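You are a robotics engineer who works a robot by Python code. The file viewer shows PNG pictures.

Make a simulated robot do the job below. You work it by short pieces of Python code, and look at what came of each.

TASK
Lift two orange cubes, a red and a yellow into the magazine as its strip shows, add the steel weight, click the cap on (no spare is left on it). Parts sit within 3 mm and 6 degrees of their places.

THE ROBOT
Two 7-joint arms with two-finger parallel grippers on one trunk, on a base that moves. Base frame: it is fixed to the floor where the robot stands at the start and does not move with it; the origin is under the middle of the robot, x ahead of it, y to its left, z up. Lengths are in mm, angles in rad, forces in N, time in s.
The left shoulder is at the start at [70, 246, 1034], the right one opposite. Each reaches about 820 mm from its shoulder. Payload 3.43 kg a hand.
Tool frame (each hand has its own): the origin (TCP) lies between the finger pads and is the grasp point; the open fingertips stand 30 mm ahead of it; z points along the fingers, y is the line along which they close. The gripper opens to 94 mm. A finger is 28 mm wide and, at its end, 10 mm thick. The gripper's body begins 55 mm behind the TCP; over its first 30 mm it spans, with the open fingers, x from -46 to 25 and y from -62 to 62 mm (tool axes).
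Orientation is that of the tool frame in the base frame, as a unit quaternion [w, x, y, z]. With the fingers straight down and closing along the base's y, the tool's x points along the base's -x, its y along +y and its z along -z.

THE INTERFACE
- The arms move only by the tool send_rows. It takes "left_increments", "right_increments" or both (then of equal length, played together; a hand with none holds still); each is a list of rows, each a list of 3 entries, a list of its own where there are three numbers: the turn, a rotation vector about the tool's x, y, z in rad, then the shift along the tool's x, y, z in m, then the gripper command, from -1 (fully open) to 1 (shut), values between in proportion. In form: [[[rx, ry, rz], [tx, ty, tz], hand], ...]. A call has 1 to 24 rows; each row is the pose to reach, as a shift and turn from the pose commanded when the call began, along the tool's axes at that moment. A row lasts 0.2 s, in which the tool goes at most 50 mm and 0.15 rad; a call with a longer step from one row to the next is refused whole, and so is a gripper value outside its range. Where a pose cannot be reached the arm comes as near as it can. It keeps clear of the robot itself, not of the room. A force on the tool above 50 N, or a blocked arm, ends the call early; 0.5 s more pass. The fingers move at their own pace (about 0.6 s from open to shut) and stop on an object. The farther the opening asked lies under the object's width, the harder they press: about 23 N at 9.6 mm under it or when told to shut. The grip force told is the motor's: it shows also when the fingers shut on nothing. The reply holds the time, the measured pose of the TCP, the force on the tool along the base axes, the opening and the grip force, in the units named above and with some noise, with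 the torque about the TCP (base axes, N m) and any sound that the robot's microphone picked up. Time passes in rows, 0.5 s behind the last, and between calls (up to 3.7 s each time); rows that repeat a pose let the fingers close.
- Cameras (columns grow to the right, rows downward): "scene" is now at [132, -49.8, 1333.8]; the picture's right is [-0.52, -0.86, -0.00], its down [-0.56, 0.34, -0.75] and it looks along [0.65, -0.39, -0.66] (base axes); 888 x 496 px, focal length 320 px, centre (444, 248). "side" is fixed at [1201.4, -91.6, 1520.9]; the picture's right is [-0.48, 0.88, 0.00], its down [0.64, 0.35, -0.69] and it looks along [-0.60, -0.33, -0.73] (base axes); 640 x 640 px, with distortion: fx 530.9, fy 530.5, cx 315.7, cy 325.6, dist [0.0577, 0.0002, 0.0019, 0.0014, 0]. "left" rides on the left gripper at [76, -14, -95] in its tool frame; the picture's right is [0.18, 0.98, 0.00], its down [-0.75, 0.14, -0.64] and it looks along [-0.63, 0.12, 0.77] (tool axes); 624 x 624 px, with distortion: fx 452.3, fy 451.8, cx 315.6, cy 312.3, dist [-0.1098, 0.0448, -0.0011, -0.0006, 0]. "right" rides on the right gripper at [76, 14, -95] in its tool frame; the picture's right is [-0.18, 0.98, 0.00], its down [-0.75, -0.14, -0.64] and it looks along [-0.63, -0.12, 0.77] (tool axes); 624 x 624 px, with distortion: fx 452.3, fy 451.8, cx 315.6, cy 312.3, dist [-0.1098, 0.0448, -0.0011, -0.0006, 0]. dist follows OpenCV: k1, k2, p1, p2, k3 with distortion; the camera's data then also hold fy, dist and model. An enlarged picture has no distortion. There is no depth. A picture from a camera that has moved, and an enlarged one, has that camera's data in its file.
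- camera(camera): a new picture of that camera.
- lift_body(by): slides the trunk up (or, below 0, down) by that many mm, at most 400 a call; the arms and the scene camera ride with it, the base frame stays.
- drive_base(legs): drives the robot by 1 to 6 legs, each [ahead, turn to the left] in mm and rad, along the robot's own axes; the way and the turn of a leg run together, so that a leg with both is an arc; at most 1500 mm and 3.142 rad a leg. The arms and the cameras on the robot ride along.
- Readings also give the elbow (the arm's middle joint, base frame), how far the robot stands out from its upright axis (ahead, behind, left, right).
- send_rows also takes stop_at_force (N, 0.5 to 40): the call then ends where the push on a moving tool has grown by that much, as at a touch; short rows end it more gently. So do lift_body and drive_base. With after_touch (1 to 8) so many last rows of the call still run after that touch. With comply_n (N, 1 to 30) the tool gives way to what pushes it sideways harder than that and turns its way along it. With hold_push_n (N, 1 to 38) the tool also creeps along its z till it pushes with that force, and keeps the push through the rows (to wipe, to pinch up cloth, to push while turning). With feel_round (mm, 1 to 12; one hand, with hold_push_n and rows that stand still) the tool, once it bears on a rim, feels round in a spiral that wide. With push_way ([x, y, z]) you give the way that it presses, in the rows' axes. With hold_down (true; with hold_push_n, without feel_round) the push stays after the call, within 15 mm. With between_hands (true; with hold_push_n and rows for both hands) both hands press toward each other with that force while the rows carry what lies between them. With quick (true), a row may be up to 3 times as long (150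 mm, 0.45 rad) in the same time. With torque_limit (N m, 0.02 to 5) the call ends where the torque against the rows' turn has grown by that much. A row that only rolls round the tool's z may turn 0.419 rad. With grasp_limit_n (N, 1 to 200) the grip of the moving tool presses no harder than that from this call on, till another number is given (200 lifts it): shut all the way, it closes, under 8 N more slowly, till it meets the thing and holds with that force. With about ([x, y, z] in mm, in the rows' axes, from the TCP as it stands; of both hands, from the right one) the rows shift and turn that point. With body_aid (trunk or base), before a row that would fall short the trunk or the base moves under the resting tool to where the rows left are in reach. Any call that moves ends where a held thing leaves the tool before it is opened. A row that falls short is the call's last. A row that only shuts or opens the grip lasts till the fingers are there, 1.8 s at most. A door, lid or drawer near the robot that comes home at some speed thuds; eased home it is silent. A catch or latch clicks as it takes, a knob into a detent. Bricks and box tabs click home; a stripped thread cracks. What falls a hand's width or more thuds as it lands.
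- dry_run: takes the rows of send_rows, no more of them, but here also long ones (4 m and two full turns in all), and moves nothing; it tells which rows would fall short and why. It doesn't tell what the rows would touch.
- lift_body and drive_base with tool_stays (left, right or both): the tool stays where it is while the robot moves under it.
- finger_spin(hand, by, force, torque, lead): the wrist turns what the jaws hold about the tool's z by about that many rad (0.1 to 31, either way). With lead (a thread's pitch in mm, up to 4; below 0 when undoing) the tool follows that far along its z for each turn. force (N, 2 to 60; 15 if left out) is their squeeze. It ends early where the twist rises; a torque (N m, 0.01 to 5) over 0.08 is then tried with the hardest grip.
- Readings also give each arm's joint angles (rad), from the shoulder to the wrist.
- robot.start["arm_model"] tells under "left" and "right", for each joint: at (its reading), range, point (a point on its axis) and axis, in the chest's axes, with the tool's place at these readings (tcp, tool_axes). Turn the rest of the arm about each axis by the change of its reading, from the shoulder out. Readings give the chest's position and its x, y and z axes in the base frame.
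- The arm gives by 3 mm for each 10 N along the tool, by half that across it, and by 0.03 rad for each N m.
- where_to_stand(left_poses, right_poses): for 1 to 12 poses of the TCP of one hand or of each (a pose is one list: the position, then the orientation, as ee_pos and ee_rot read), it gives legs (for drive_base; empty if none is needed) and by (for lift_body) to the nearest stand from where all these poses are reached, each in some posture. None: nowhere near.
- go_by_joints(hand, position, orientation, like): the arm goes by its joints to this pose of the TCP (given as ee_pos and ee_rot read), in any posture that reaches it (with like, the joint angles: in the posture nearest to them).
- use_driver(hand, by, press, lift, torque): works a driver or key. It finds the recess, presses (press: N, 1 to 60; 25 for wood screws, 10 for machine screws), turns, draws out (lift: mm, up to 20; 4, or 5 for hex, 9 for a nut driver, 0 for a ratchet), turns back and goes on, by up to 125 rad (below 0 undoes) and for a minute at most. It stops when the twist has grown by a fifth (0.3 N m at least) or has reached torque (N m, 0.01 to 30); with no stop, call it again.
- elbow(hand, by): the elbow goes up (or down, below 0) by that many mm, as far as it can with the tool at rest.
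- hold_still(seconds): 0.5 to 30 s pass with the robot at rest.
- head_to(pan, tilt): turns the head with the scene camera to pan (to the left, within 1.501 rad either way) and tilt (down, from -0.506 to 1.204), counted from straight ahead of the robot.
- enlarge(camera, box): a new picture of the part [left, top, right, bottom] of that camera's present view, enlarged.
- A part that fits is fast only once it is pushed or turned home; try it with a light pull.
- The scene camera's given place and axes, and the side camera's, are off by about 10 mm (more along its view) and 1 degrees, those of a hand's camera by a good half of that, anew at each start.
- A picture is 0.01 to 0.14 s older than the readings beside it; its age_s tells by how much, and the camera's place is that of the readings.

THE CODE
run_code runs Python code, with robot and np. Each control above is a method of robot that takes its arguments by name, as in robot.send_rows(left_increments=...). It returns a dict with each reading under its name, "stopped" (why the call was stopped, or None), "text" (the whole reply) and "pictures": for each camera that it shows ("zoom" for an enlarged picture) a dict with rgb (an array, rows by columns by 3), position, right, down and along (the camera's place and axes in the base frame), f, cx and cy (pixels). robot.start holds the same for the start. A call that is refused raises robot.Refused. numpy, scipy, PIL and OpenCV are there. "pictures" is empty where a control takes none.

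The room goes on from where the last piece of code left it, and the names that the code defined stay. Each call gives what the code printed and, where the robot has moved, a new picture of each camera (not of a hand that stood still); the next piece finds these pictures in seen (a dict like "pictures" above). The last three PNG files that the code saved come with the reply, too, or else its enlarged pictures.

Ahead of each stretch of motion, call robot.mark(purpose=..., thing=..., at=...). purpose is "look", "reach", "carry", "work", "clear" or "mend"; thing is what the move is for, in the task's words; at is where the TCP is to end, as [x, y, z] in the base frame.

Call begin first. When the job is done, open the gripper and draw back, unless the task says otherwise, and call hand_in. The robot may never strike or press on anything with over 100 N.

Request:
begin()

```text
The code runs in /workdir/runs/start0.
time: 0.0
left_ee_pos: [446.3, -80.9, 1052.1]
left_ee_rot: [0.0, -0.001, 1.0, 0.0]
left_force: [-0.5, 0.7, 0.0]
left_ft_torque: [0.0, 0.03, 0.01]
left_opening: 94.1
left_gripper_force: 0.1
left_joint angles: [2.255, 0.005, 1.34, 1.257, 1.648, 1.955, -2.599]
left_elbow: [299.4, 218.7, 1211.3]
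right_ee_pos: [322.1, -440.6, 1048.4]
right_ee_rot: [0.002, -0.001, 1.0, 0.001]
right_force: [0.3, 0.7, 0.5]
right_ft_torque: [0.0, 0.02, -0.01]
right_opening: 94.0
right_gripper_force: 0.1
right_joint angles: [1.183, 1.754, 2.56, 2.046, 0.096, -2.861, 1.714]
right_elbow: [45.0, -532.3, 1070.6]
trunk travel left (down, up): [-614.0, 226.0]
robot x, y, heading: [-0.6, -1.6, -0.001]
stands out: [504.0, 272.0, 309.0, 602.0]
chest position: [0.2, -0.1, 1033.5]
chest axes: [[1.0, 0.0, -0.0001], [0.0, 1.0, 0.0002], [0.0001, -0.0002, 1.0]]
head pan, tilt: [-0.543, 0.716]
at 0 s; pictures: scene, right, left, side
```

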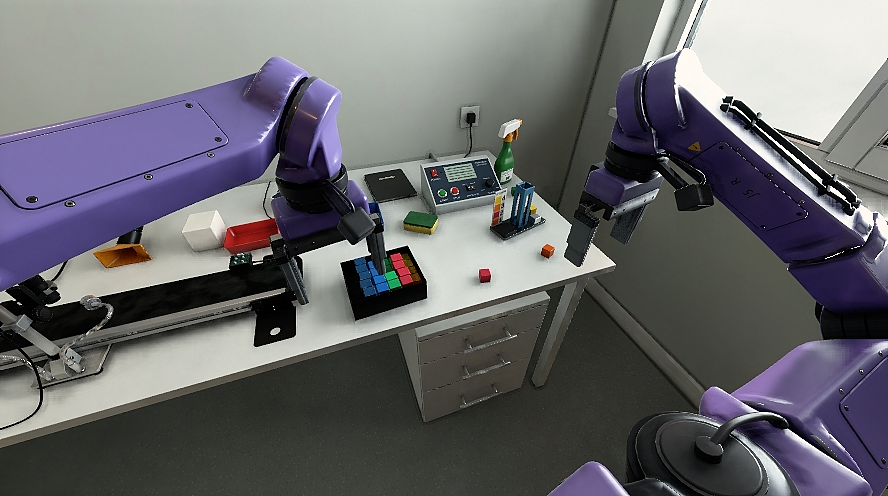

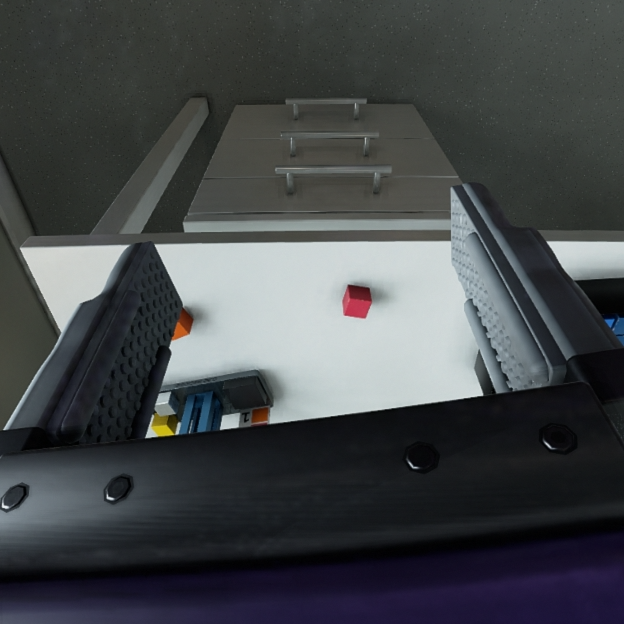

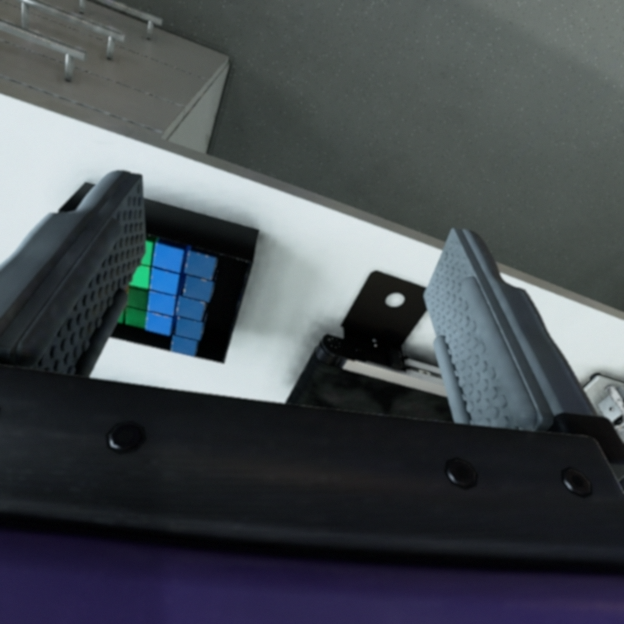

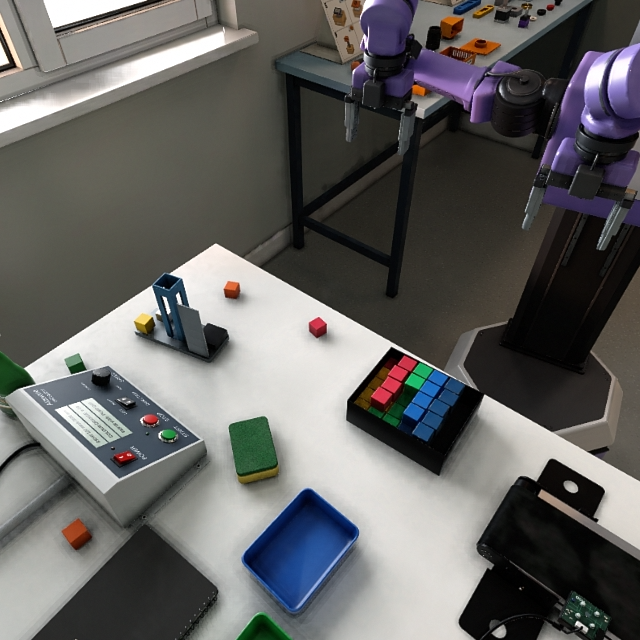

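```python
import numpy as np, cv2
from PIL import Image
def save(p,name): Image.fromarray(p['rgb']).save(name)
r=robot.enlarge(camera='scene',box=[470,165,570,265]); save(r['pictures']['zoom'],'a.png'); print(r['text']); Z1=r['pictures']['zoom']
r=robot.enlarge(camera='side',box=[120,255,250,385]); save(r['pictures']['zoom'],'b.png'); Z2=r['pictures']['zoom']
r=robot.enlarge(camera='right',box=[130,330,290,450]); save(r['pictures']['zoom'],'c.png'); Z3=r['pictures']['zoom']
print({k:v for k,v in Z1.items() if k!='rgb'})
print(robot.start.keys())
for k,p in robot.start['pictures'].items(): print(k,{a:v for a,v in p.items() if a!='rgb'})
print(robot.start['arm_model'])
```

```text
4.96 times; it has an f, cx and cy of its own
{'position': array([ 132. ,  -49.8, 1333.8]), 'right': array([-5.169e-01, -8.560e-01, -1.000e-04]), 'down': array([-0.5621,  0.3396, -0.7541]), 'along': array([ 0.6456, -0.3897, -0.6567]), 'f': 1585.0, 'cx': 67.0, 'cy': 411.7, 'age_s': 0.042}
dict_keys(['stopped', 'text', 'time', 'left_ee_pos', 'left_ee_rot', 'left_force', 'left_ft_torque', 'left_opening', 'left_gripper_force', 'left_joint angles', 'left_elbow', 'right_ee_pos', 'right_ee_rot', 'right_force', 'right_ft_torque', 'right_opening', 'right_gripper_force', 'right_joint angles', 'right_elbow', 'trunk travel left (down, up)', 'robot x, y, heading', 'stands out', 'chest position', 'chest axes', 'head pan, tilt', 'pictures', 'arm_model'])
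scene {'position': array([ 132. ,  -49.8, 1333.8]), 'right': array([-5.169e-01, -8.560e-01, -1.000e-04]), 'down': array([-0.5621,  0.3396, -0.7541]), 'along': array([ 0.6456, -0.3897, -0.6567]), 'f': 319.6, 'cx': 444.0, 'cy': 248.0, 'age_s': 0.042}
right {'position': array([ 243.7, -426.2, 1144.4]), 'right': array([0.185 , 0.9828, 0.0024]), 'down': array([ 0.7487, -0.1425,  0.6473]), 'along': array([ 0.6366, -0.1179, -0.7622]), 'f': 452.3, 'cx': 315.6, 'cy': 312.3, 'fy': 451.8, 'dist': array([-0.1098,  0.0448, -0.0011, -0.0006,  0.    ]), 'model': 'radial', 'age_s': 0.032}
left {'position': array([ 371.9,  -95.3, 1146.3]), 'right': array([-0.1852,  0.9827,  0.0013]), 'down': array([0.7536, 0.1412, 0.642 ]), 'along': array([ 0.6307,  0.1199, -0.7667]), 'f': 452.3, 'cx': 315.6, 'cy': 312.3, 'fy': 451.8, 'dist': array([-0.1098,  0.0448, -0.0011, -0.0006,  0.    ]), 'model': 'radial', 'age_s': 0.037}
side {'position': array([1201.4,  -91.6, 1520.9]), 'right': array([-0.4786,  0.878 ,  0.    ]), 'down': array([ 0.6382,  0.3478, -0.6869]), 'along': array([-0.6031, -0.3287, -0.7268]), 'f': 530.9, 'cx': 315.7, 'cy': 325.6, 'fy': 530.5, 'dist': array([0.0577, 0.0002, 0.0019, 0.0014, 0.    ]), 'model': 'radial', 'age_s': 0.059}
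{'left': {'at': [2.25531, 0.00559, 1.34076, 1.25646, 1.64742, 1.95459, -2.59827], 'range': [[-1.15192, 2.96706], [-0.40143, 2.56563], [-2.56563, 2.56563], [0.03491, 2.51327], [-2.86234, 2.86234], [-2.86234, 2.86234], [-3.00197, 3.00197]], 'point': [[69.9, 177.3, 0.0], [69.9, 246.5, 0.0], [137.2, 247.0, 54.9], [298.6, 219.3, 178.0], [359.8, 129.5, 200.7], [446.4, -80.7, 207.8], [446.4, -80.8, 152.8]], 'axis': [[0.0, -1.0, 0.0002], [-0.6323, 0.0002, 0.7747], [-0.7747, -0.0057, -0.6323], [0.6147, 0.2278, -0.7551], [-0.3806, 0.9242, -0.031], [0.4468, 0.742, 0.4998], [0.0, 0.0004, 1.0]], 'slides': [False, False, False, False, False, False, False], 'tcp': [446.4, -80.8, 17.8], 'tool_axes': [[-1.0, -0.0013, 0.0], [-0.0013, 1.0, -0.0004], [0.0, -0.0004, -1.0]]}, 'right': {'at': [1.18351, 1.75475, 2.56005, 2.04553, 0.09617, -2.86007, 1.71409], 'range': [[-1.15192, 2.96706], [-0.40143, 2.56563], [-2.56563, 2.56563], [0.03491, 2.51327], [-2.86234, 2.86234], [-2.86234, 2.86234], [-3.00197, 3.00197]], 'point': [[69.9, -176.8, 0.1], [69.9, -246.0, 0.1], [55.2, -331.4, 6.2], [45.0, -533.7, 37.1], [137.5, -522.4, 97.5], [320.2, -440.5, 205.6], [320.5, -440.5, 150.6]], 'axis': [[0.0, -1.0, 0.0002], [-0.3776, -0.0002, -0.926], [-0.1694, -0.9831, 0.0693], [-0.5532, 0.1531, 0.8188], [0.8029, 0.36, 0.4752], [0.86, 0.1246, -0.4949], [0.0061, 0.0003, -1.0]], 'slides': [False, False, False, False, False, False, False], 'tcp': [321.3, -440.5, 15.6], 'tool_axes': [[-1.0, -0.0009, -0.0061], [-0.0009, 1.0, 0.0003], [0.0061, 0.0003, -1.0]]}}
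at 0 s; pictures: a.png, b.png, c.png
```

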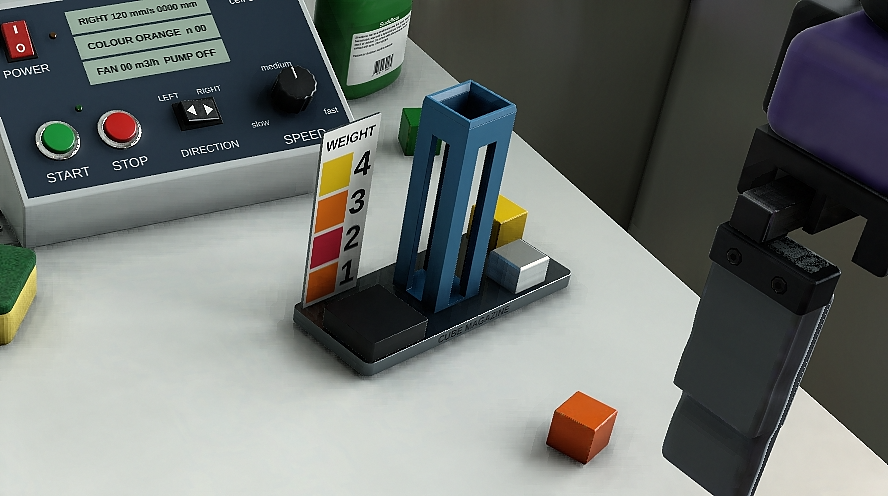

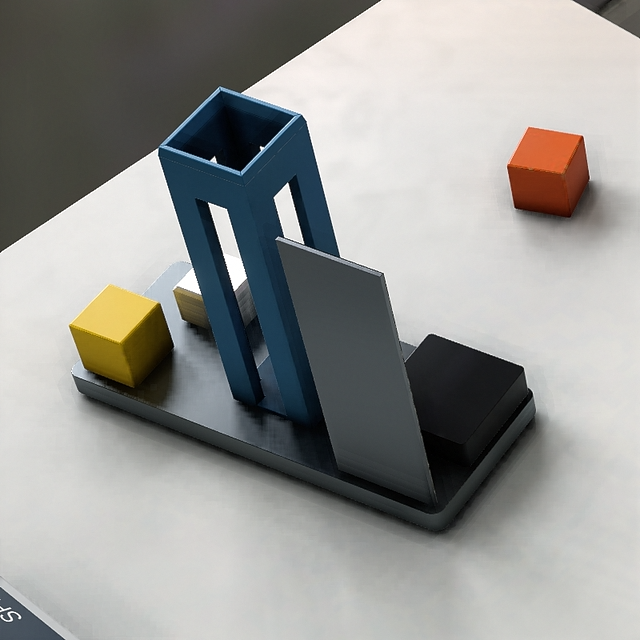

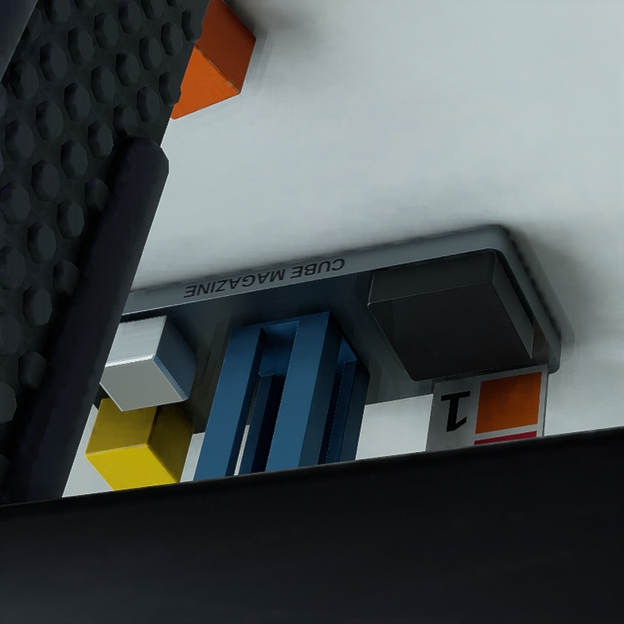

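```python
r=robot.enlarge(camera='side',box=[0,440,200,640]); save(r['pictures']['zoom'],'a.png'); Z4=r['pictures']['zoom']
r=robot.enlarge(camera='side',box=[290,300,490,500]); save(r['pictures']['zoom'],'b.png'); Z5=r['pictures']['zoom']
r=robot.enlarge(camera='scene',box=[330,100,630,320]); save(r['pictures']['zoom'],'c.png'); Z6=r['pictures']['zoom']
```

```text
at 0 s; pictures: a.png, b.png, c.png
```

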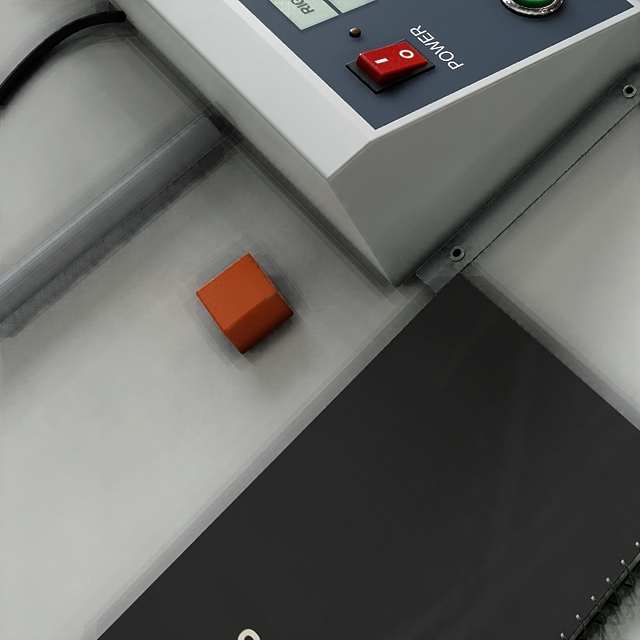

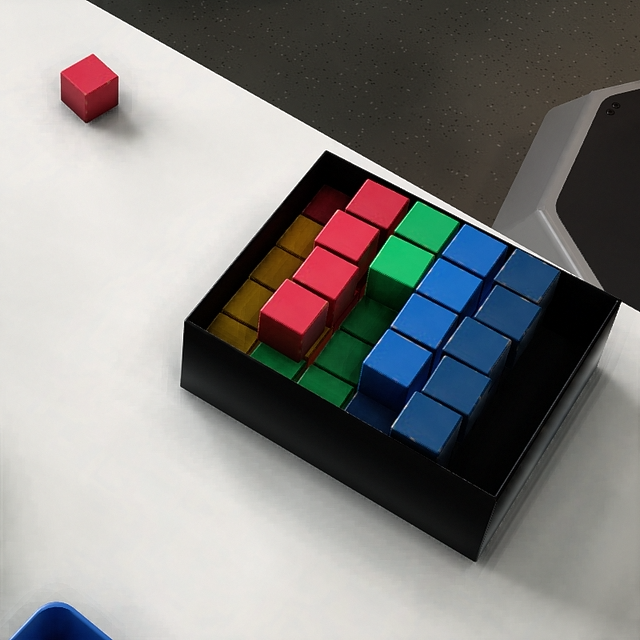

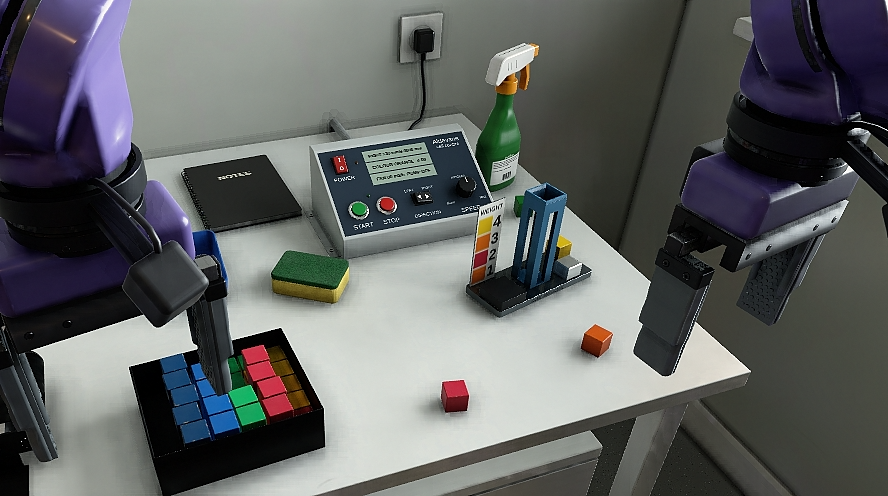

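```python
def ray(p,u,v):
    f=p['f']; fy=p.get('fy',f)
    if 'dist' in p and p['dist'] is not None:
        K=np.array([[f,0,p['cx']],[0,fy,p['cy']],[0,0,1.]])
        x,y=cv2.undistortPoints(np.array([[[u,v]]],float),K,np.array(p['dist'],float))[0,0]
    else: x,y=(u-p['cx'])/f,(v-p['cy'])/fy
    d=x*np.array(p['right'])+y*np.array(p['down'])+np.array(p['along'])
    return np.array(p['position'],float),d/np.linalg.norm(d)
def proj(p,X):
    X=np.atleast_2d(X)-np.array(p['position'])
    x=X@p['right']/(X@p['along']); y=X@p['down']/(X@p['along'])
    if 'dist' in p and p['dist'] is not None:
        k1,k2,p1,p2,k3=p['dist']; r2=x*x+y*y; s=1+k1*r2+k2*r2**2+k3*r2**3
        x,y=x*s+2*p1*x*y+p2*(r2+2*x*x), y*s+p1*(r2+2*y*y)+2*p2*x*y
    return np.c_[p['f']*x+p['cx'],p.get('fy',p['f'])*y+p['cy']]
def atz(p,u,v,z):
    o,d=ray(p,u,v); return o+d*(z-o[2])/d[2]
def tri(*obs):
    A=np.zeros((3,3));b=np.zeros(3);R=[]
    for p,u,v in obs:
        o,d=ray(p,u,v);M=np.eye(3)-np.outer(d,d);A+=M;b+=M@o;R.append((o,M))
    X=np.linalg.solve(A,b)
    return X.round(1),[round(float(np.linalg.norm(M@(X-o))),1) for o,M in R]
np.set_printoptions(suppress=True,precision=3,linewidth=150)
S0=robot.start['pictures']
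# tube top corners
print('tube', tri((Z1,471,80),(Z2,160,150)), tri((Z1,516,103),(Z2,221,87)), tri((Z1,470,121),(Z2,304,114)),tri((Z1,425,96),(Z2,243,178)))
print('orange top', tri((Z1,584,411),(Z2,546,150)))
print('red top', tri((Z6,455,389),(Z5,89,74),(S0['right'],358,305)))
print('red top', tri((Z6,455,389),(S0['right'],358,305)), tri((Z5,89,74),(S0['right'],358,305)))
print('table corner', tri((S0['scene'],615,265),(S0['side'],216,243),(S0['right'],20,246)))
print('yellow', tri((Z1,505,207),(Z2,115,315)))
print('cap', tri((Z1,376,313),(Z2,463,388),(Z3,465,335)))
print('weight', tri((Z1,519,252),(Z2,213,280),(Z3,142,382)))
```

```text
tube (array([ 719.4, -685. ,  872.4]), [4.4, 4.4]) (array([ 683.2, -685.9,  874.8]), [4.4, 4.4]) (array([ 680.8, -648.7,  875.5]), [4.3, 4.3]) (array([ 717.4, -647.8,  873.6]), [4.3, 4.3])
orange top (array([ 553.3, -645. ,  756.7]), [5.0, 5.0])
red top (array([ 563.5, -435. ,  759.1]), [4.0, 1.9, 2.9])
red top (array([ 572.5, -438.1,  747.8]), [0.6, 0.6]) (array([ 562.3, -436.8,  760.4]), [1.1, 1.1])
table corner (array([ 428.4, -781.5,  733.7]), [11.1, 4.2, 7.3])
yellow (array([ 721.4, -738.9,  762.6]), [3.1, 3.1])
cap (array([ 683.9, -597.2,  761.6]), [5.9, 0.6, 6.2])
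weight (array([ 686.7, -717. ,  762.9]), [7.8, 3.0, 5.6])
at 0 s; pictures: none, as the robot has not moved
```

```python
def topdown(p,z,x0,x1,y0,y1,s=1.0):
    xs=np.arange(x1,x0,-s); ys=np.arange(y1,y0,-s)
    X,Y=np.meshgrid(xs,ys,indexing='ij')
    P=np.c_[X.ravel(),Y.ravel(),np.full(X.size,z)]
    uv=proj(p,P).astype(np.float32)
    front=((P-p['position'])@p['along'])>0
    uv[~front]=-1
    return cv2.remap(p['rgb'],uv[:,0].reshape(X.shape),uv[:,1].reshape(X.shape),cv2.INTER_LINEAR)
def grid(im,x0,x1,y0,y1,s,step=100):
    im=im.copy()
    for x in range(int(np.ceil(x0/step)*step),int(x1),step):
        r=int((x1-x)/s); cv2.line(im,(0,r),(im.shape[1],r),(255,255,0),1); cv2.putText(im,str(x),(2,r-2),0,0.4,(255,0,0),1)
    for y in range(int(np.ceil(y0/step)*step),int(y1),step):
        c=int((y1-y)/s); cv2.line(im,(c,0),(c,im.shape[0]),(255,255,0),1); cv2.putText(im,str(y),(c+2,12),0,0.4,(255,0,0),1)
    return im
b=(200,1300,-1100,400)
Image.fromarray(grid(topdown(S0['side'],732,*b,1.5),*b,1.5)).save('a.png')
Image.fromarray(grid(topdown(S0['scene'],732,*b,1.5),*b,1.5)).save('b.png')
print(atz(Z4,238,291,757))
print([atz(S0['scene'],u,v,732) for u,v in [(615,265),(0,440),(300,350)]])
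print([atz(S0['side'],u,v,732) for u,v in [(216,243),(640,483),(390,342)]])
```

```text
[1086.025 -547.295  757.   ]
[array([ 424.872, -766.256,  732.   ]), array([688.473, 494.463, 732.   ]), array([600.86 ,  20.193, 732.   ])]
[array([ 421.936, -788.032,  732.   ]), array([601.07 , 158.124, 732.   ]), array([ 515.535, -297.623,  732.   ])]
at 0 s; pictures: a.png, b.png
```

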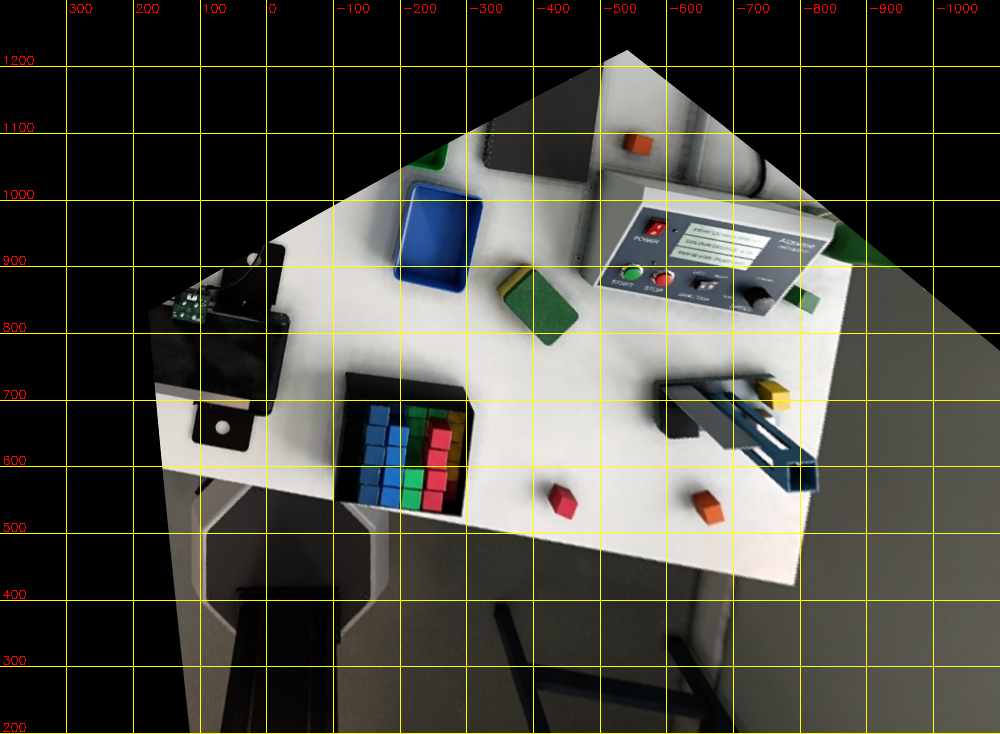

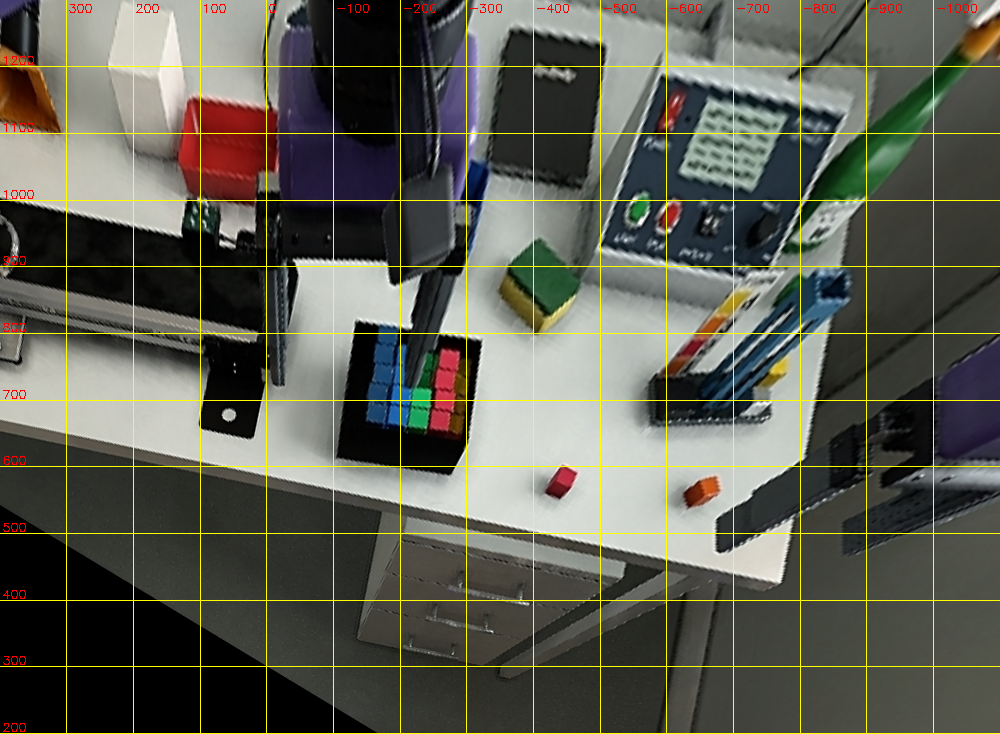

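```python
r=robot.enlarge(camera='side',box=[270,0,590,200]); save(r['pictures']['zoom'],'a.png')
r=robot.enlarge(camera='scene',box=[0,170,320,400]); save(r['pictures']['zoom'],'b.png')
r=robot.enlarge(camera='side',box=[0,300,220,520]); save(r['pictures']['zoom'],'c.png'); Z7=r['pictures']['zoom']
```

```text
at 0 s; pictures: a.png, b.png, c.png
```

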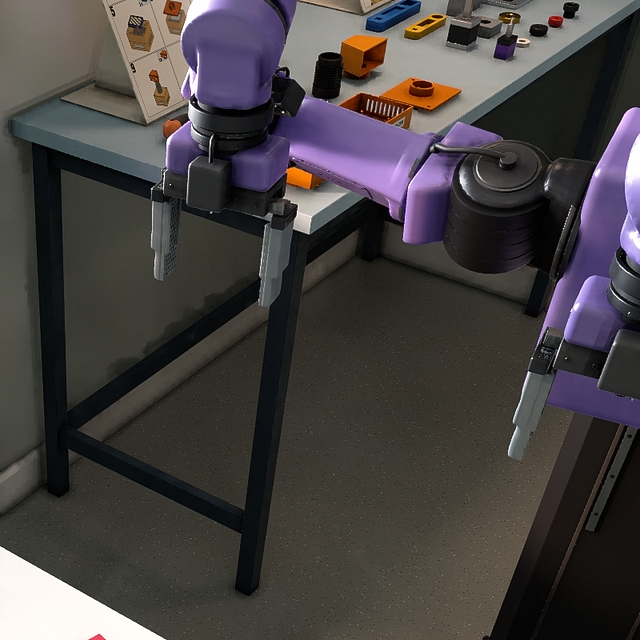

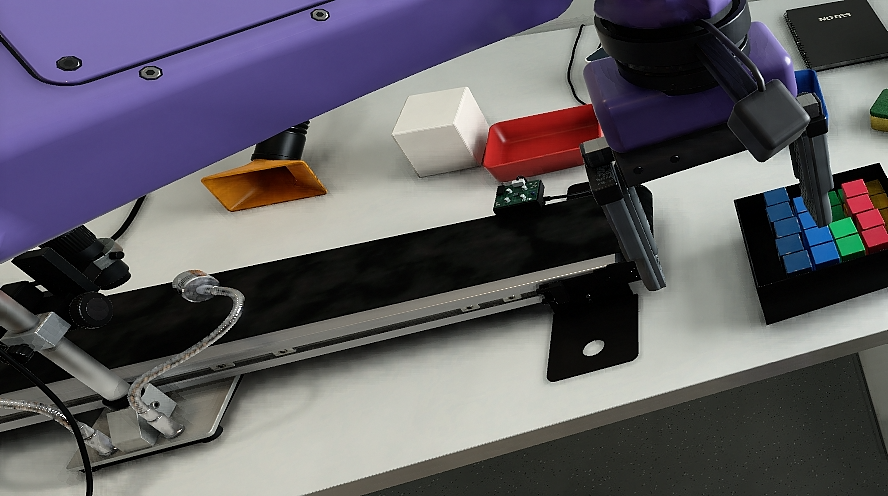

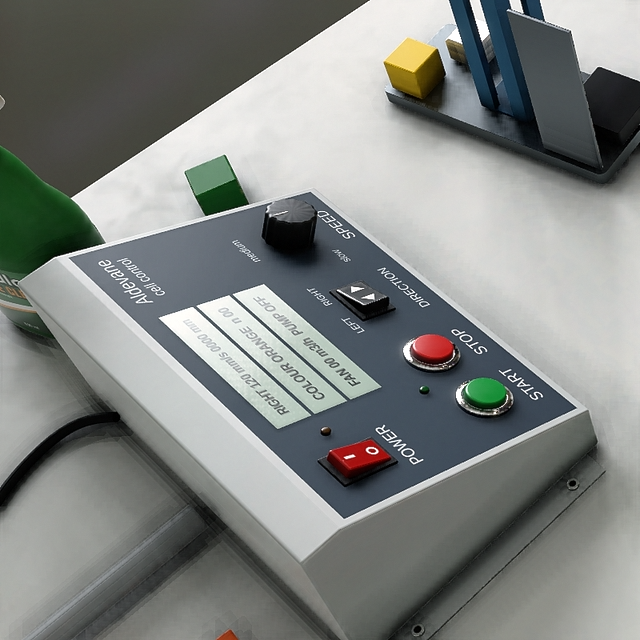

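```python
from scipy.spatial.transform import Rotation as Rot
def Rdown(yaw=0,tilt=0,tdir=None):
    # fingers down, tool x along -x at yaw 0; tilt: fingers lean toward direction tdir (default: yaw)
    R=Rot.from_euler('z',yaw).as_matrix()@np.diag([-1.,1,-1])
    if tilt:
        a=yaw if tdir is None else tdir
        ax=np.array([np.sin(a),-np.cos(a),0])
        R=Rot.from_rotvec(ax*tilt).as_matrix()@R
    return R
def quat(R):
    q=Rot.from_matrix(R).as_quat(); return [float(q[3]),float(q[0]),float(q[1]),float(q[2])]
def q2R(q): return Rot.from_quat([q[1],q[2],q[3],q[0]]).as_matrix()
def pose(p,R): return [float(v) for v in p]+quat(R)
print(Rdown(0,0.5)[:,2])
near=[pose([553,-645,760],Rdown(0)),pose([700,-667,920],Rdown(0)),pose([565,-436,760],Rdown(0)),pose([721,-739,770],Rdown(0))]
for name,kw in [('near R',dict(right_poses=near)),('near L',dict(left_poses=near)),
   ('far R',dict(right_poses=[pose([1086,-547,760],Rdown(0))])),('far L',dict(left_poses=[pose([1086,-547,760],Rdown(0))])),
   ('far R tilt',dict(right_poses=[pose([1086,-547,760],Rdown(-0.3,0.5))])),('far L tilt',dict(left_poses=[pose([1086,-547,760],Rdown(-0.5,0.5))])),
   ('all R',dict(right_poses=near+[pose([1086,-547,760],Rdown(-0.3,0.3))])),('all L',dict(left_poses=near+[pose([1086,-547,760],Rdown(-0.3,0.3))]))]:
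    try: print(name, robot.where_to_stand(**kw)['text'])
    except Exception as e: print(name,e)
def room(P):
    P=np.array(P); a=-0.185
    return np.array([P[0]*np.cos(a)+P[1]*np.sin(a), -P[0]*np.sin(a)+P[1]*np.cos(a),P[2]]).round()
print('leg2',atz(S0['side'],392,295,0),room(atz(S0['side'],392,295,0)),room(atz(S0['side'],298,247,0)))
print('cab bottom', room(atz(S0['scene'],425,422,0)),room(atz(S0['scene'],521,388,0)),'leg',room(atz(S0['scene'],539,386,0)))
print('cab top', [ (lambda t:(room(t[0]),t[1]))(tri((S0['scene'],*a),(S0['right'],*b))) for a,b in [((549,299),(184,222)),((521,388),(236,105)),((425,422),(413,104))]])
print('wall', room(atz(S0['scene'],600,305,0)),room(atz(S0['scene'],690,400,0)),room(atz(S0['side'],255,268,0)))
for z in (100,150,200):
    print(z,[atz(S0['side'],u,v,z)[:2].round() for u,v in [(462,333),(505,322),(590,352),(621,383),(615,425),(590,440),(447,365),(502,345),(580,370)]])
```

```text
[ 0.479  0.    -0.878]
near R legs: [[0.0, -0.785], [318.2, 0.0], [0.0, 0.785]]
by: 0.0
near L legs: [[0.0, -1.374], [764.9, 0.0], [0.0, 1.112]]
by: 0.0
far R legs: [[0.0, 0.124], [604.7, 0.0], [0.0, -0.124]]
by: 0.0
far L legs: [[0.0, -0.904], [1335.3, 0.0], [0.0, 0.904]]
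by: 0.0
far R tilt legs: [[0.0, 0.124], [604.7, 0.0], [0.0, -0.124]]
by: 0.0
far L tilt legs: [[0.0, -0.904], [1335.3, 0.0], [0.0, 0.904]]
by: 0.0
all R legs: [[0.0, 0.124], [604.7, 0.0], [0.0, -0.124]]
by: 0.0
all L legs: [[0.0, -0.904], [1335.3, 0.0], [0.0, 0.642]]
by: 0.0
leg2 [-366.717 -584.663    0.   ] [-253. -642.    0.] [ -249. -1154.     0.]
cab bottom [ 629. -129.    0.] [ 615. -550.    0.] leg [ 596. -626.    0.]
cab top [(array([ 648., -573.,  538.]), [3.8, 3.8]), (array([ 645., -578.,  -73.]), [3.5, 3.5]), (array([ 632., -130.,  -15.]), [2.5, 2.5])]
wall [  856. -1171.     0.] [  328. -1175.     0.] [  -18. -1204.     0.]
100 [array([-199., -252.]), array([-327., -132.]), array([-323.,  159.]), array([-230.,  268.]), array([-49., 273.]), array([ 43., 217.]), array([ -30., -251.]), array([-210., -112.]), array([-223.,  144.])]
150 [array([-150., -247.]), array([-273., -131.]), array([-269.,  150.]), array([-180.,  255.]), array([ -5., 261.]), array([ 84., 206.]), array([  13., -245.]), array([-160., -111.]), array([-173.,  136.])]
200 [array([-100., -241.]), array([-220., -130.]), array([-215.,  141.]), array([-129.,  242.]), array([ 39., 248.]), array([124., 195.]), array([  57., -239.]), array([-111., -110.]), array([-123.,  127.])]
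at 0 s; pictures: scene, side
```

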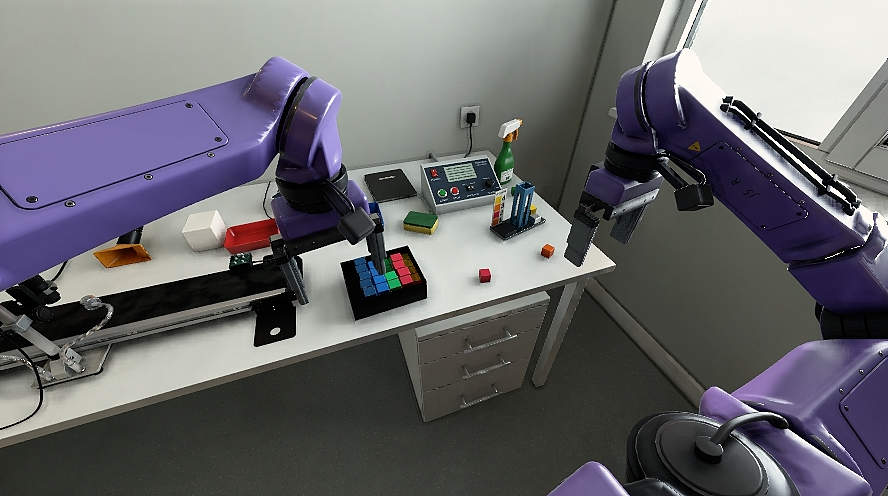

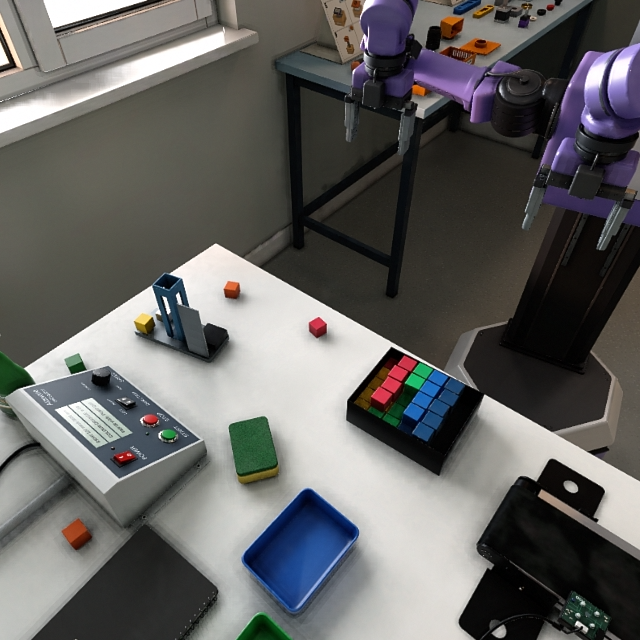

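```python
r=robot.enlarge(camera='side',box=[400,200,640,480]); save(r['pictures']['zoom'],'a.png'); Z8=r['pictures']['zoom']
r=robot.enlarge(camera='side',box=[25,480,131,586]); save(r['pictures']['zoom'],'b.png'); Z9=r['pictures']['zoom']
r=robot.enlarge(camera='side',box=[220,255,340,375]); save(r['pictures']['zoom'],'c.png'); Z10=r['pictures']['zoom']
```

```text
at 0 s; pictures: a.png, b.png, c.png
```

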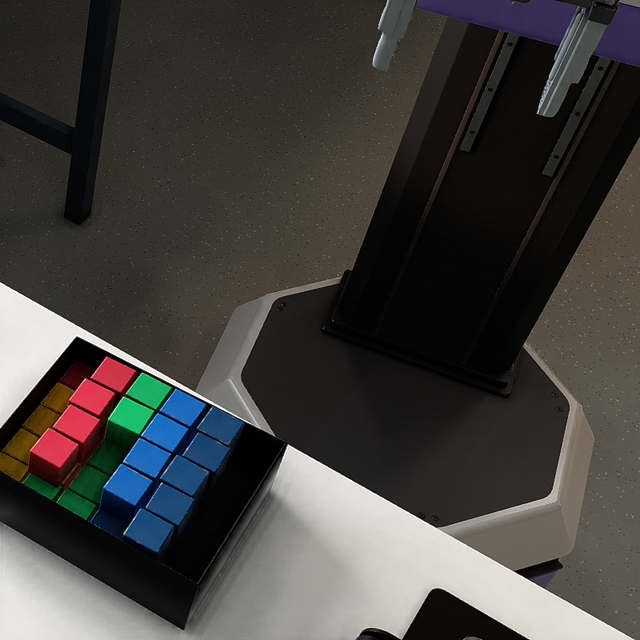

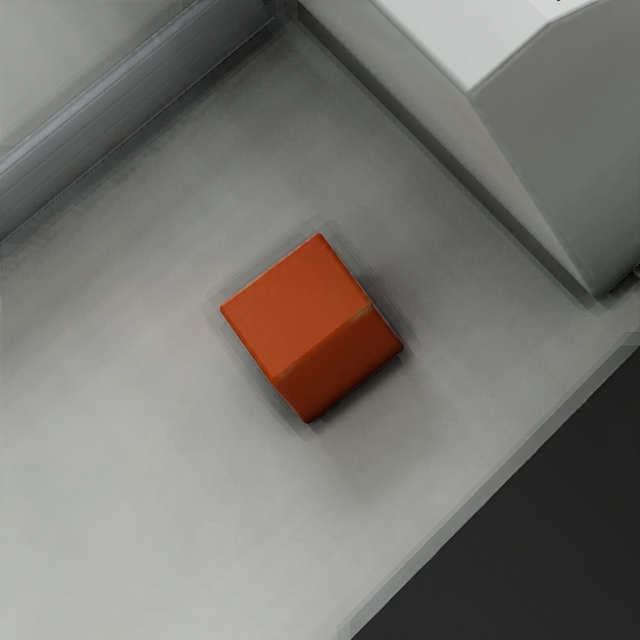

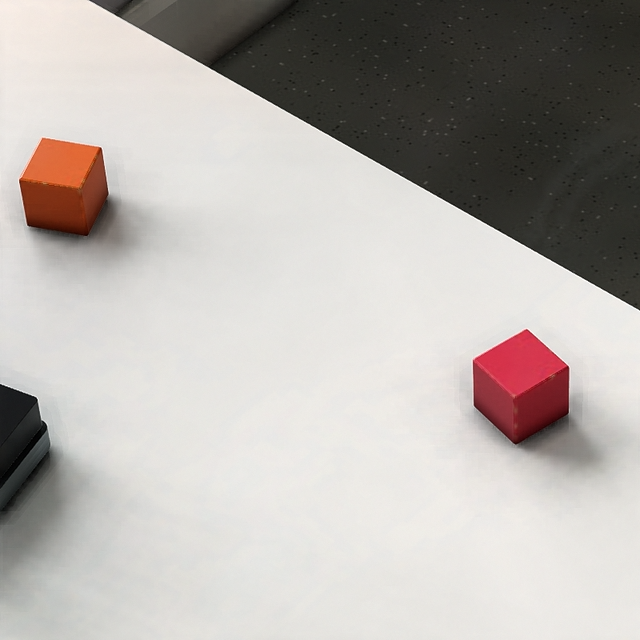

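```python
def zoom(cam,box,name=None,up=1):
    p=robot.enlarge(camera=cam,box=[int(b) for b in box])['pictures']['zoom']
    if name: save(p,name)
    return p
def crop(p,box,name,s=3,pts=None,gamma=1.0,tick=20):
    l,t,r,b=box
    im=p['rgb'][t:b,l:r].astype(np.float32)/255
    im=(np.clip(im,0,1)**gamma*255).astype(np.uint8)
    im=cv2.resize(im,None,fx=s,fy=s,interpolation=cv2.INTER_CUBIC)
    for u in range((l//tick+1)*tick,r,tick):
        c=int((u-l+0.5)*s); cv2.line(im,(c,0),(c,6),(255,0,255),1); cv2.putText(im,str(u),(c-10,16),0,0.33,(255,0,255),1)
    for v in range((t//tick+1)*tick,b,tick):
        c=int((v-t+0.5)*s); cv2.line(im,(0,c),(6,c),(255,0,255),1); cv2.putText(im,str(v),(8,c+4),0,0.33,(255,0,255),1)
    if pts is not None:
        for u,v in pts: cv2.circle(im,(int((u-l+0.5)*s),int((v-t+0.5)*s)),2,(0,255,0),-1)
    Image.fromarray(im).save(name)
A1=zoom('scene',[444,172,592,255]); A2=zoom('side',[128,262,235,369])
print(A1['f'],A1['cx'],A1['cy'],A2['f'],A2['cx'],A2['cy'])
crop(A1,(240,40,640,440),'a.png',2.5,gamma=0.6)
crop(A2,(0,0,640,640),'b.png',1.6,gamma=0.6)
```

```text
1909.6 1.8 454.2 3176.5 1119.6 380.5
at 0 s; pictures: a.png, b.png
```

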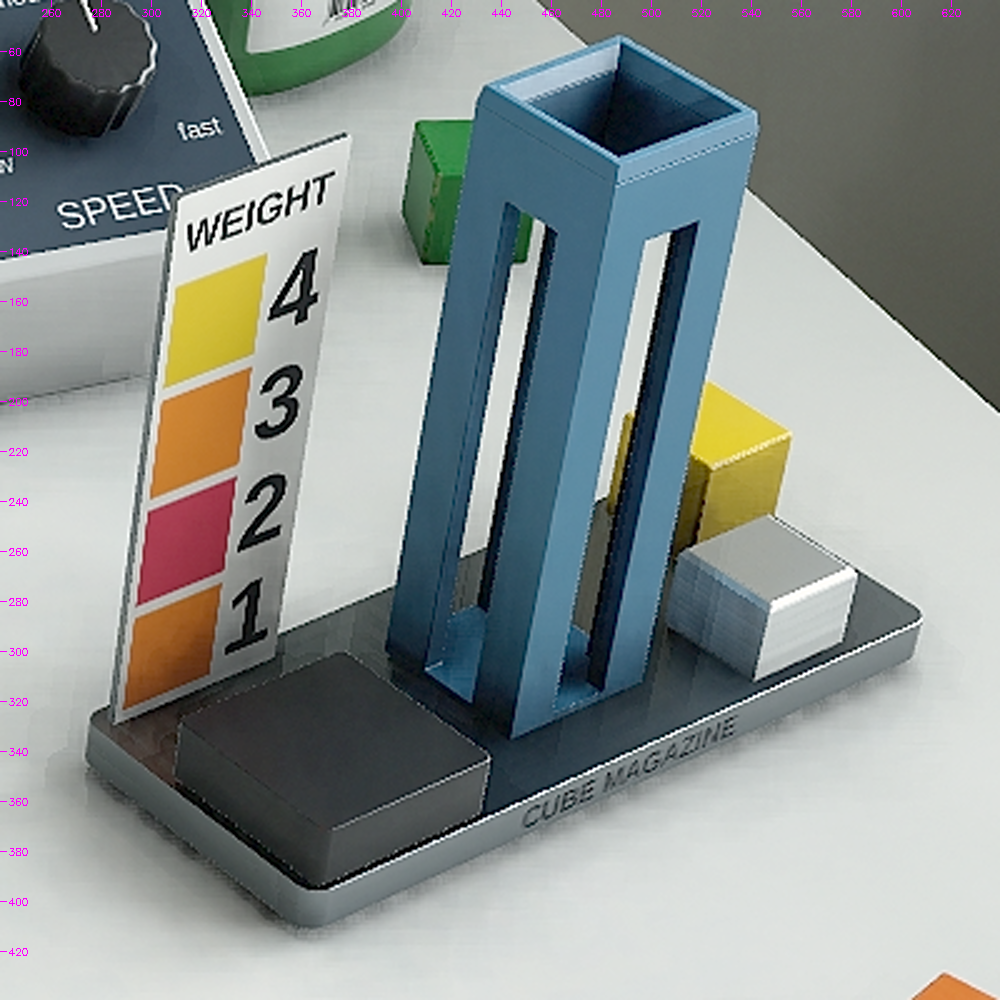

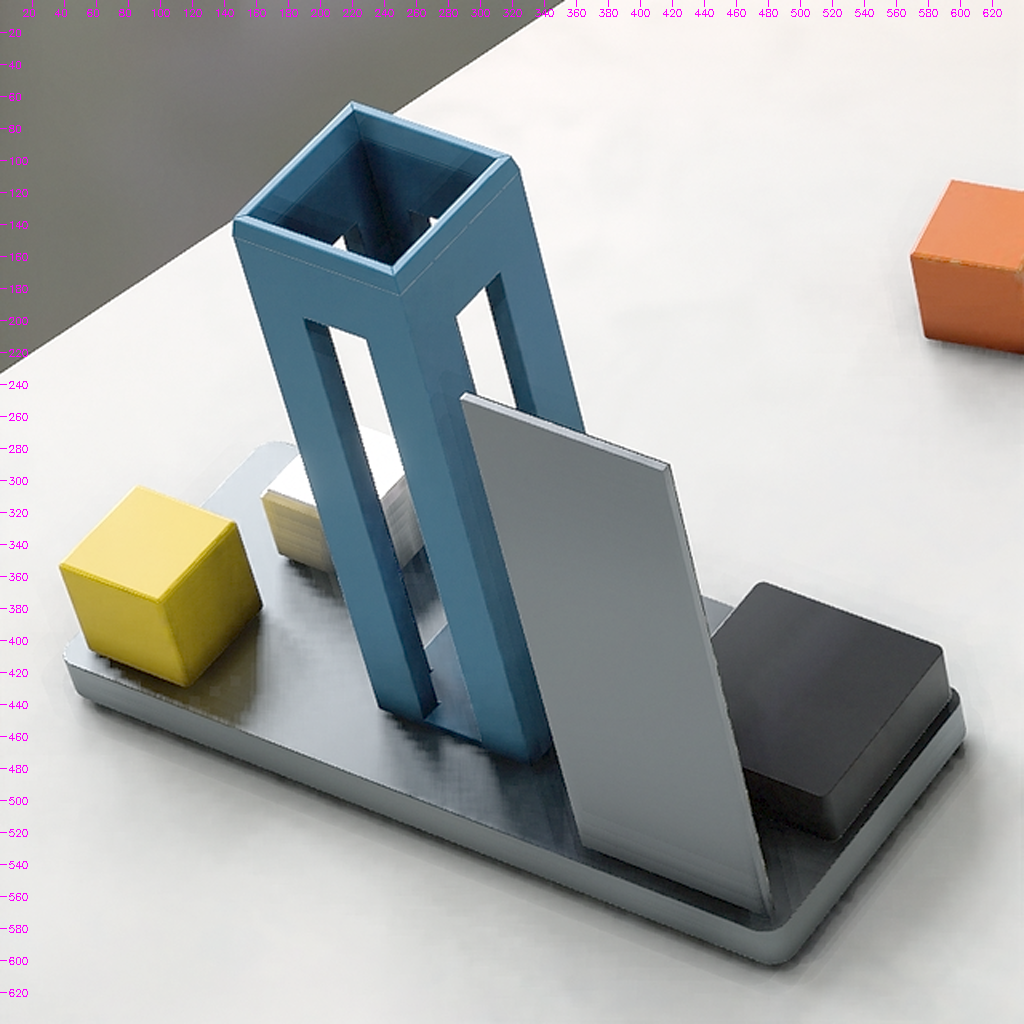

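```python
from scipy.optimize import least_squares
P0=dict(zt=732,mx=700,my=-667,ma=0.03,pt=8,H=135,tw=17.5,tb=18.5,
        sx=28,sy0=45,sy1=85,sh=110,
        cx=-15,cy=70,ca=0.03,cw=21,ch=16,
        wx=-15,wy=-50,wa=0.03,ww=12.5,wh=18,
        yx=20,yy=-72,ya=0.03,c=25,
        o1x=553,o1y=-645,o1a=-0.5,rx=565,ry=-436,ra=0.4,o2x=1086,o2y=-547,o2a=0.0)
for c in ('scene','side','right','left'):
    for k in range(6): P0[c+str(k)]=0.
def Rz(a): return Rot.from_euler('z',a).as_matrix()
def mag(P,x,y,z): return np.array([P['mx'],P['my'],P['zt']+P['pt']])+Rz(P['ma'])@np.array([x,y,z])
def pt(P,n):
    o=n[0]
    if o=='fix': return np.array(n[1],float)
    if o=='free': return np.array([P[n[1]+'x'],P[n[1]+'y'],P[n[1]+'z']])
    sx,sy,t=n[1:]
    if o=='tube': return mag(P,sx*P['tw'],sy*P['tw'],P['H']) if t else mag(P,sx*P['tb'],sy*P['tb'],0)
    if o=='strip': return mag(P,P['sx']+sx,P['sy1'] if sy>0 else P['sy0'],P['sh']*t)
    if o=='cap': return mag(P,P['cx'],P['cy'],P['ch']*t)+Rz(P['ca'])@np.array([sx,sy,0])*P['cw']
    if o=='w': return mag(P,P['wx'],P['wy'],P['wh']*t)+Rz(P['wa'])@np.array([sx,sy,0])*P['ww']
    if o=='y': return mag(P,P['yx'],P['yy'],P['c']*t)+Rz(P['ya'])@np.array([sx,sy,0])*P['c']/2
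    return np.array([P[o+'x'],P[o+'y'],P['zt']+P['c']*t])+Rz(P[o+'a'])@np.array([sx,sy,0])*P['c']/2
def corr(P,p,c):
    # camera corrected by a mount error given in the camera's own axes
    M=np.c_[p['right'],p['down'],p['along']]
    U,_,Vt=np.linalg.svd(M); M=U@Vt
    q=dict(p); q['position']=np.array(p['position'])+M@np.array([P[c+'0'],P[c+'1'],P[c+'2']])
    M2=M@Rot.from_rotvec(np.array([P[c+'3'],P[c+'4'],P[c+'5']])/1000).as_matrix()
    q['right'],q['down'],q['along']=M2.T
    return q
OBS=[]
def add(p,c,lst,off=(0,0),s=1,sig=1.5):
    for n,(X,Y) in lst: OBS.append((p,c,n,np.array([(X+.5)/s+off[0]-.5,(Y+.5)/s+off[1]-.5]),sig))
add(A1,'scene',[(('tube',1,-1,1),(621,35)),(('tube',-1,-1,1),(756,108)),(('tube',-1,1,1),(619,162)),(('tube',1,1,1),(484,86)),
 (('tube',-1,1,0),(513,739)),(('tube',-1,-1,0),(645,682)),(('tube',1,1,0),(386,652)),
 (('strip',-1,1,1),(176,198)),(('strip',-1,-1,1),(353,137)),(('strip',-1,1,0),(115,725)),
 (('cap',1,1,1),(179,713)),(('cap',1,-1,1),(345,651)),(('cap',-1,-1,1),(492,757)),(('cap',-1,1,1),(335,831)),(('cap',-1,1,0),(325,887)),
 (('w',1,1,1),(675,551)),(('w',1,-1,1),(768,514)),(('w',-1,-1,1),(858,570)),(('w',-1,1,1),(770,607)),(('w',-1,1,0),(757,682)),
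 (('y',1,-1,1),(707,381)),(('y',-1,-1,1),(794,433)),(('y',-1,1,1),(712,464))],(240,40),2.5,1.0)
add(A2,'side',[(('tube',-1,-1,1),(352,101)),(('tube',-1,1,1),(511,156)),(('tube',1,1,1),(396,277)),(('tube',1,-1,1),(234,220)),
 (('tube',1,-1,0),(379,707)),(('tube',1,1,0),(533,765)),
 (('strip',1,-1,1),(461,399)),(('strip',1,1,1),(665,471)),(('strip',1,1,0),(766,914)),(('strip',1,-1,0),(582,847)),
 (('cap',-1,-1,1),(762,579)),(('cap',-1,1,1),(945,646)),(('cap',1,1,1),(829,797)),(('cap',1,1,0),(836,841)),
 (('y',-1,-1,1),(139,484)),(('y',-1,1,1),(237,521)),(('y',1,1,1),(162,601)),(('y',1,-1,1),(59,564)),(('y',1,1,0),(189,688)),(('y',1,-1,0),(89,653)),(('y',-1,1,0),(264,606)),
 (('w',1,-1,1),(261,492)),(('w',1,-1,0),(277,554))],(0,0),1.6,1.5)
add(Z10,'side',[(('o1',-1,-1,1),(42,137)),(('o1',-1,1,1),(101,147)),(('o1',1,1,1),(83,188)),(('o1',1,-1,1),(19,179)),(('o1',1,1,0),(88,235)),(('o1',1,-1,0),(27,226)),
  (('r',-1,-1,1),(526,328)),(('r',-1,1,1),(570,366)),(('r',1,1,1),(516,398)),(('r',1,-1,1),(472,360)),(('r',1,1,0),(517,444)),(('r',1,-1,0),(475,405)),(('r',-1,1,0),(569,412))],sig=1.5)
add(Z9,'side',[(('o2',-1,-1,1),(319,232)),(('o2',-1,1,1),(373,305)),(('o2',1,1,1),(274,381)),(('o2',1,-1,1),(219,307)),(('o2',1,1,0),(306,423)),(('o2',-1,1,0),(405,348))],sig=2)
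A3=zoom('scene',[440,222,588,305]); A4=zoom('right',[300,245,410,355])
crop(A3,(200,90,760,400),'a.png',2)
crop(A4,(150,150,480,480),'b.png',2.5)
crop(Z3,(60,200,580,520),'c.png',2,gamma=0.6)
PRI={}
for c,t,tz,r in (('scene',7,12,12),('side',7,12,12),('right',4,7,8),('left',4,7,8)):
    for k,s in enumerate((t,t,tz,r,r,r)): PRI[c+str(k)]=(0,s)
EXTRA=[]
def solve(P,verbose=True):
    keys=list(P); 
    def res(x):
        Q=dict(zip(keys,x)); out=[]; cache={}
        for p,c,n,uv,sig in OBS:
            if id(p) not in cache: cache[id(p)]=corr(Q,p,c)
            out.append((proj(cache[id(p)],pt(Q,n))[0]-uv)/sig)
        out.append([(Q[k]-PRI[k][0])/PRI[k][1] if k in PRI else (Q[k]-P[k])/300 for k in keys])
        for e in EXTRA: out.append(np.atleast_1d(e(Q)))
        return np.concatenate(out)
    s=least_squares(res,np.array([P[k] for k in keys],float),loss='soft_l1',f_scale=2,x_scale='jac')
    Q=dict(zip(keys,s.x)); sd=dict(zip(keys,np.sqrt(np.diag(np.linalg.pinv(s.jac.T@s.jac)))))
    r=s.fun[:2*len(OBS)].reshape(-1,2)
    if verbose:
        print('rms',np.sqrt((r**2).mean()).round(2),'bad',[(OBS[i][1],OBS[i][2],r[i].round(1)) for i in range(len(OBS)) if np.abs(r[i]).max()>3])
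        print(', '.join(f'{k}={Q[k]:.3f}±{sd[k]:.3f}' if k.endswith('a') else f'{k}={Q[k]:.1f}±{sd[k]:.1f}' for k in keys))
    return Q
P=solve(P0)
```

```text
rms 0.66 bad [('scene', ('cap', 1, 1, 1), array([1. , 3.2]))]
zt=744.2±11.8, mx=712.9±7.8, my=-661.9±8.6, ma=0.057±0.009, pt=15.5±8.4, H=132.3±1.8, tw=18.0±0.3, tb=18.8±0.3, sx=30.9±0.6, sy0=39.7±0.7, sy1=83.3±1.1, sh=122.5±1.7, cx=-11.9±0.5, cy=62.9±0.9, ca=0.062±0.010, cw=21.9±0.3, ch=13.8±0.5, wx=-19.6±0.5, wy=-49.6±0.8, wa=0.044±0.017, ww=12.8±0.3, wh=18.6±0.5, yx=18.3±0.6, yy=-69.2±1.0, ya=0.065±0.013, c=25.1±0.4, o1x=563.7±10.3, o1y=-647.2±10.5, o1a=0.276±0.019, rx=573.1±9.6, ry=-436.6±7.9, ra=-0.386±0.016, o2x=1089.8±9.2, o2y=-546.5±9.1, o2a=-0.280±0.014, scene0=-2.3±6.4, scene1=0.6±6.5, scene2=-3.8±9.1, scene3=23.2±4.7, scene4=-4.7±5.8, scene5=-7.0±4.8, side0=-2.4±6.5, side1=-0.7±6.2, side2=3.5±10.1, side3=-1.1±3.9, side4=-3.9±5.3, side5=3.1±5.2, right0=0.0±4.0, right1=0.0±4.0, right2=0.0±7.0, right3=0.0±8.0, right4=0.0±8.0, right5=0.0±8.0, left0=0.0±4.0, left1=0.0±4.0, left2=0.0±7.0, left3=0.0±8.0, left4=0.0±8.0, left5=0.0±8.0
at 0 s; pictures: a.png, b.png, c.png
```

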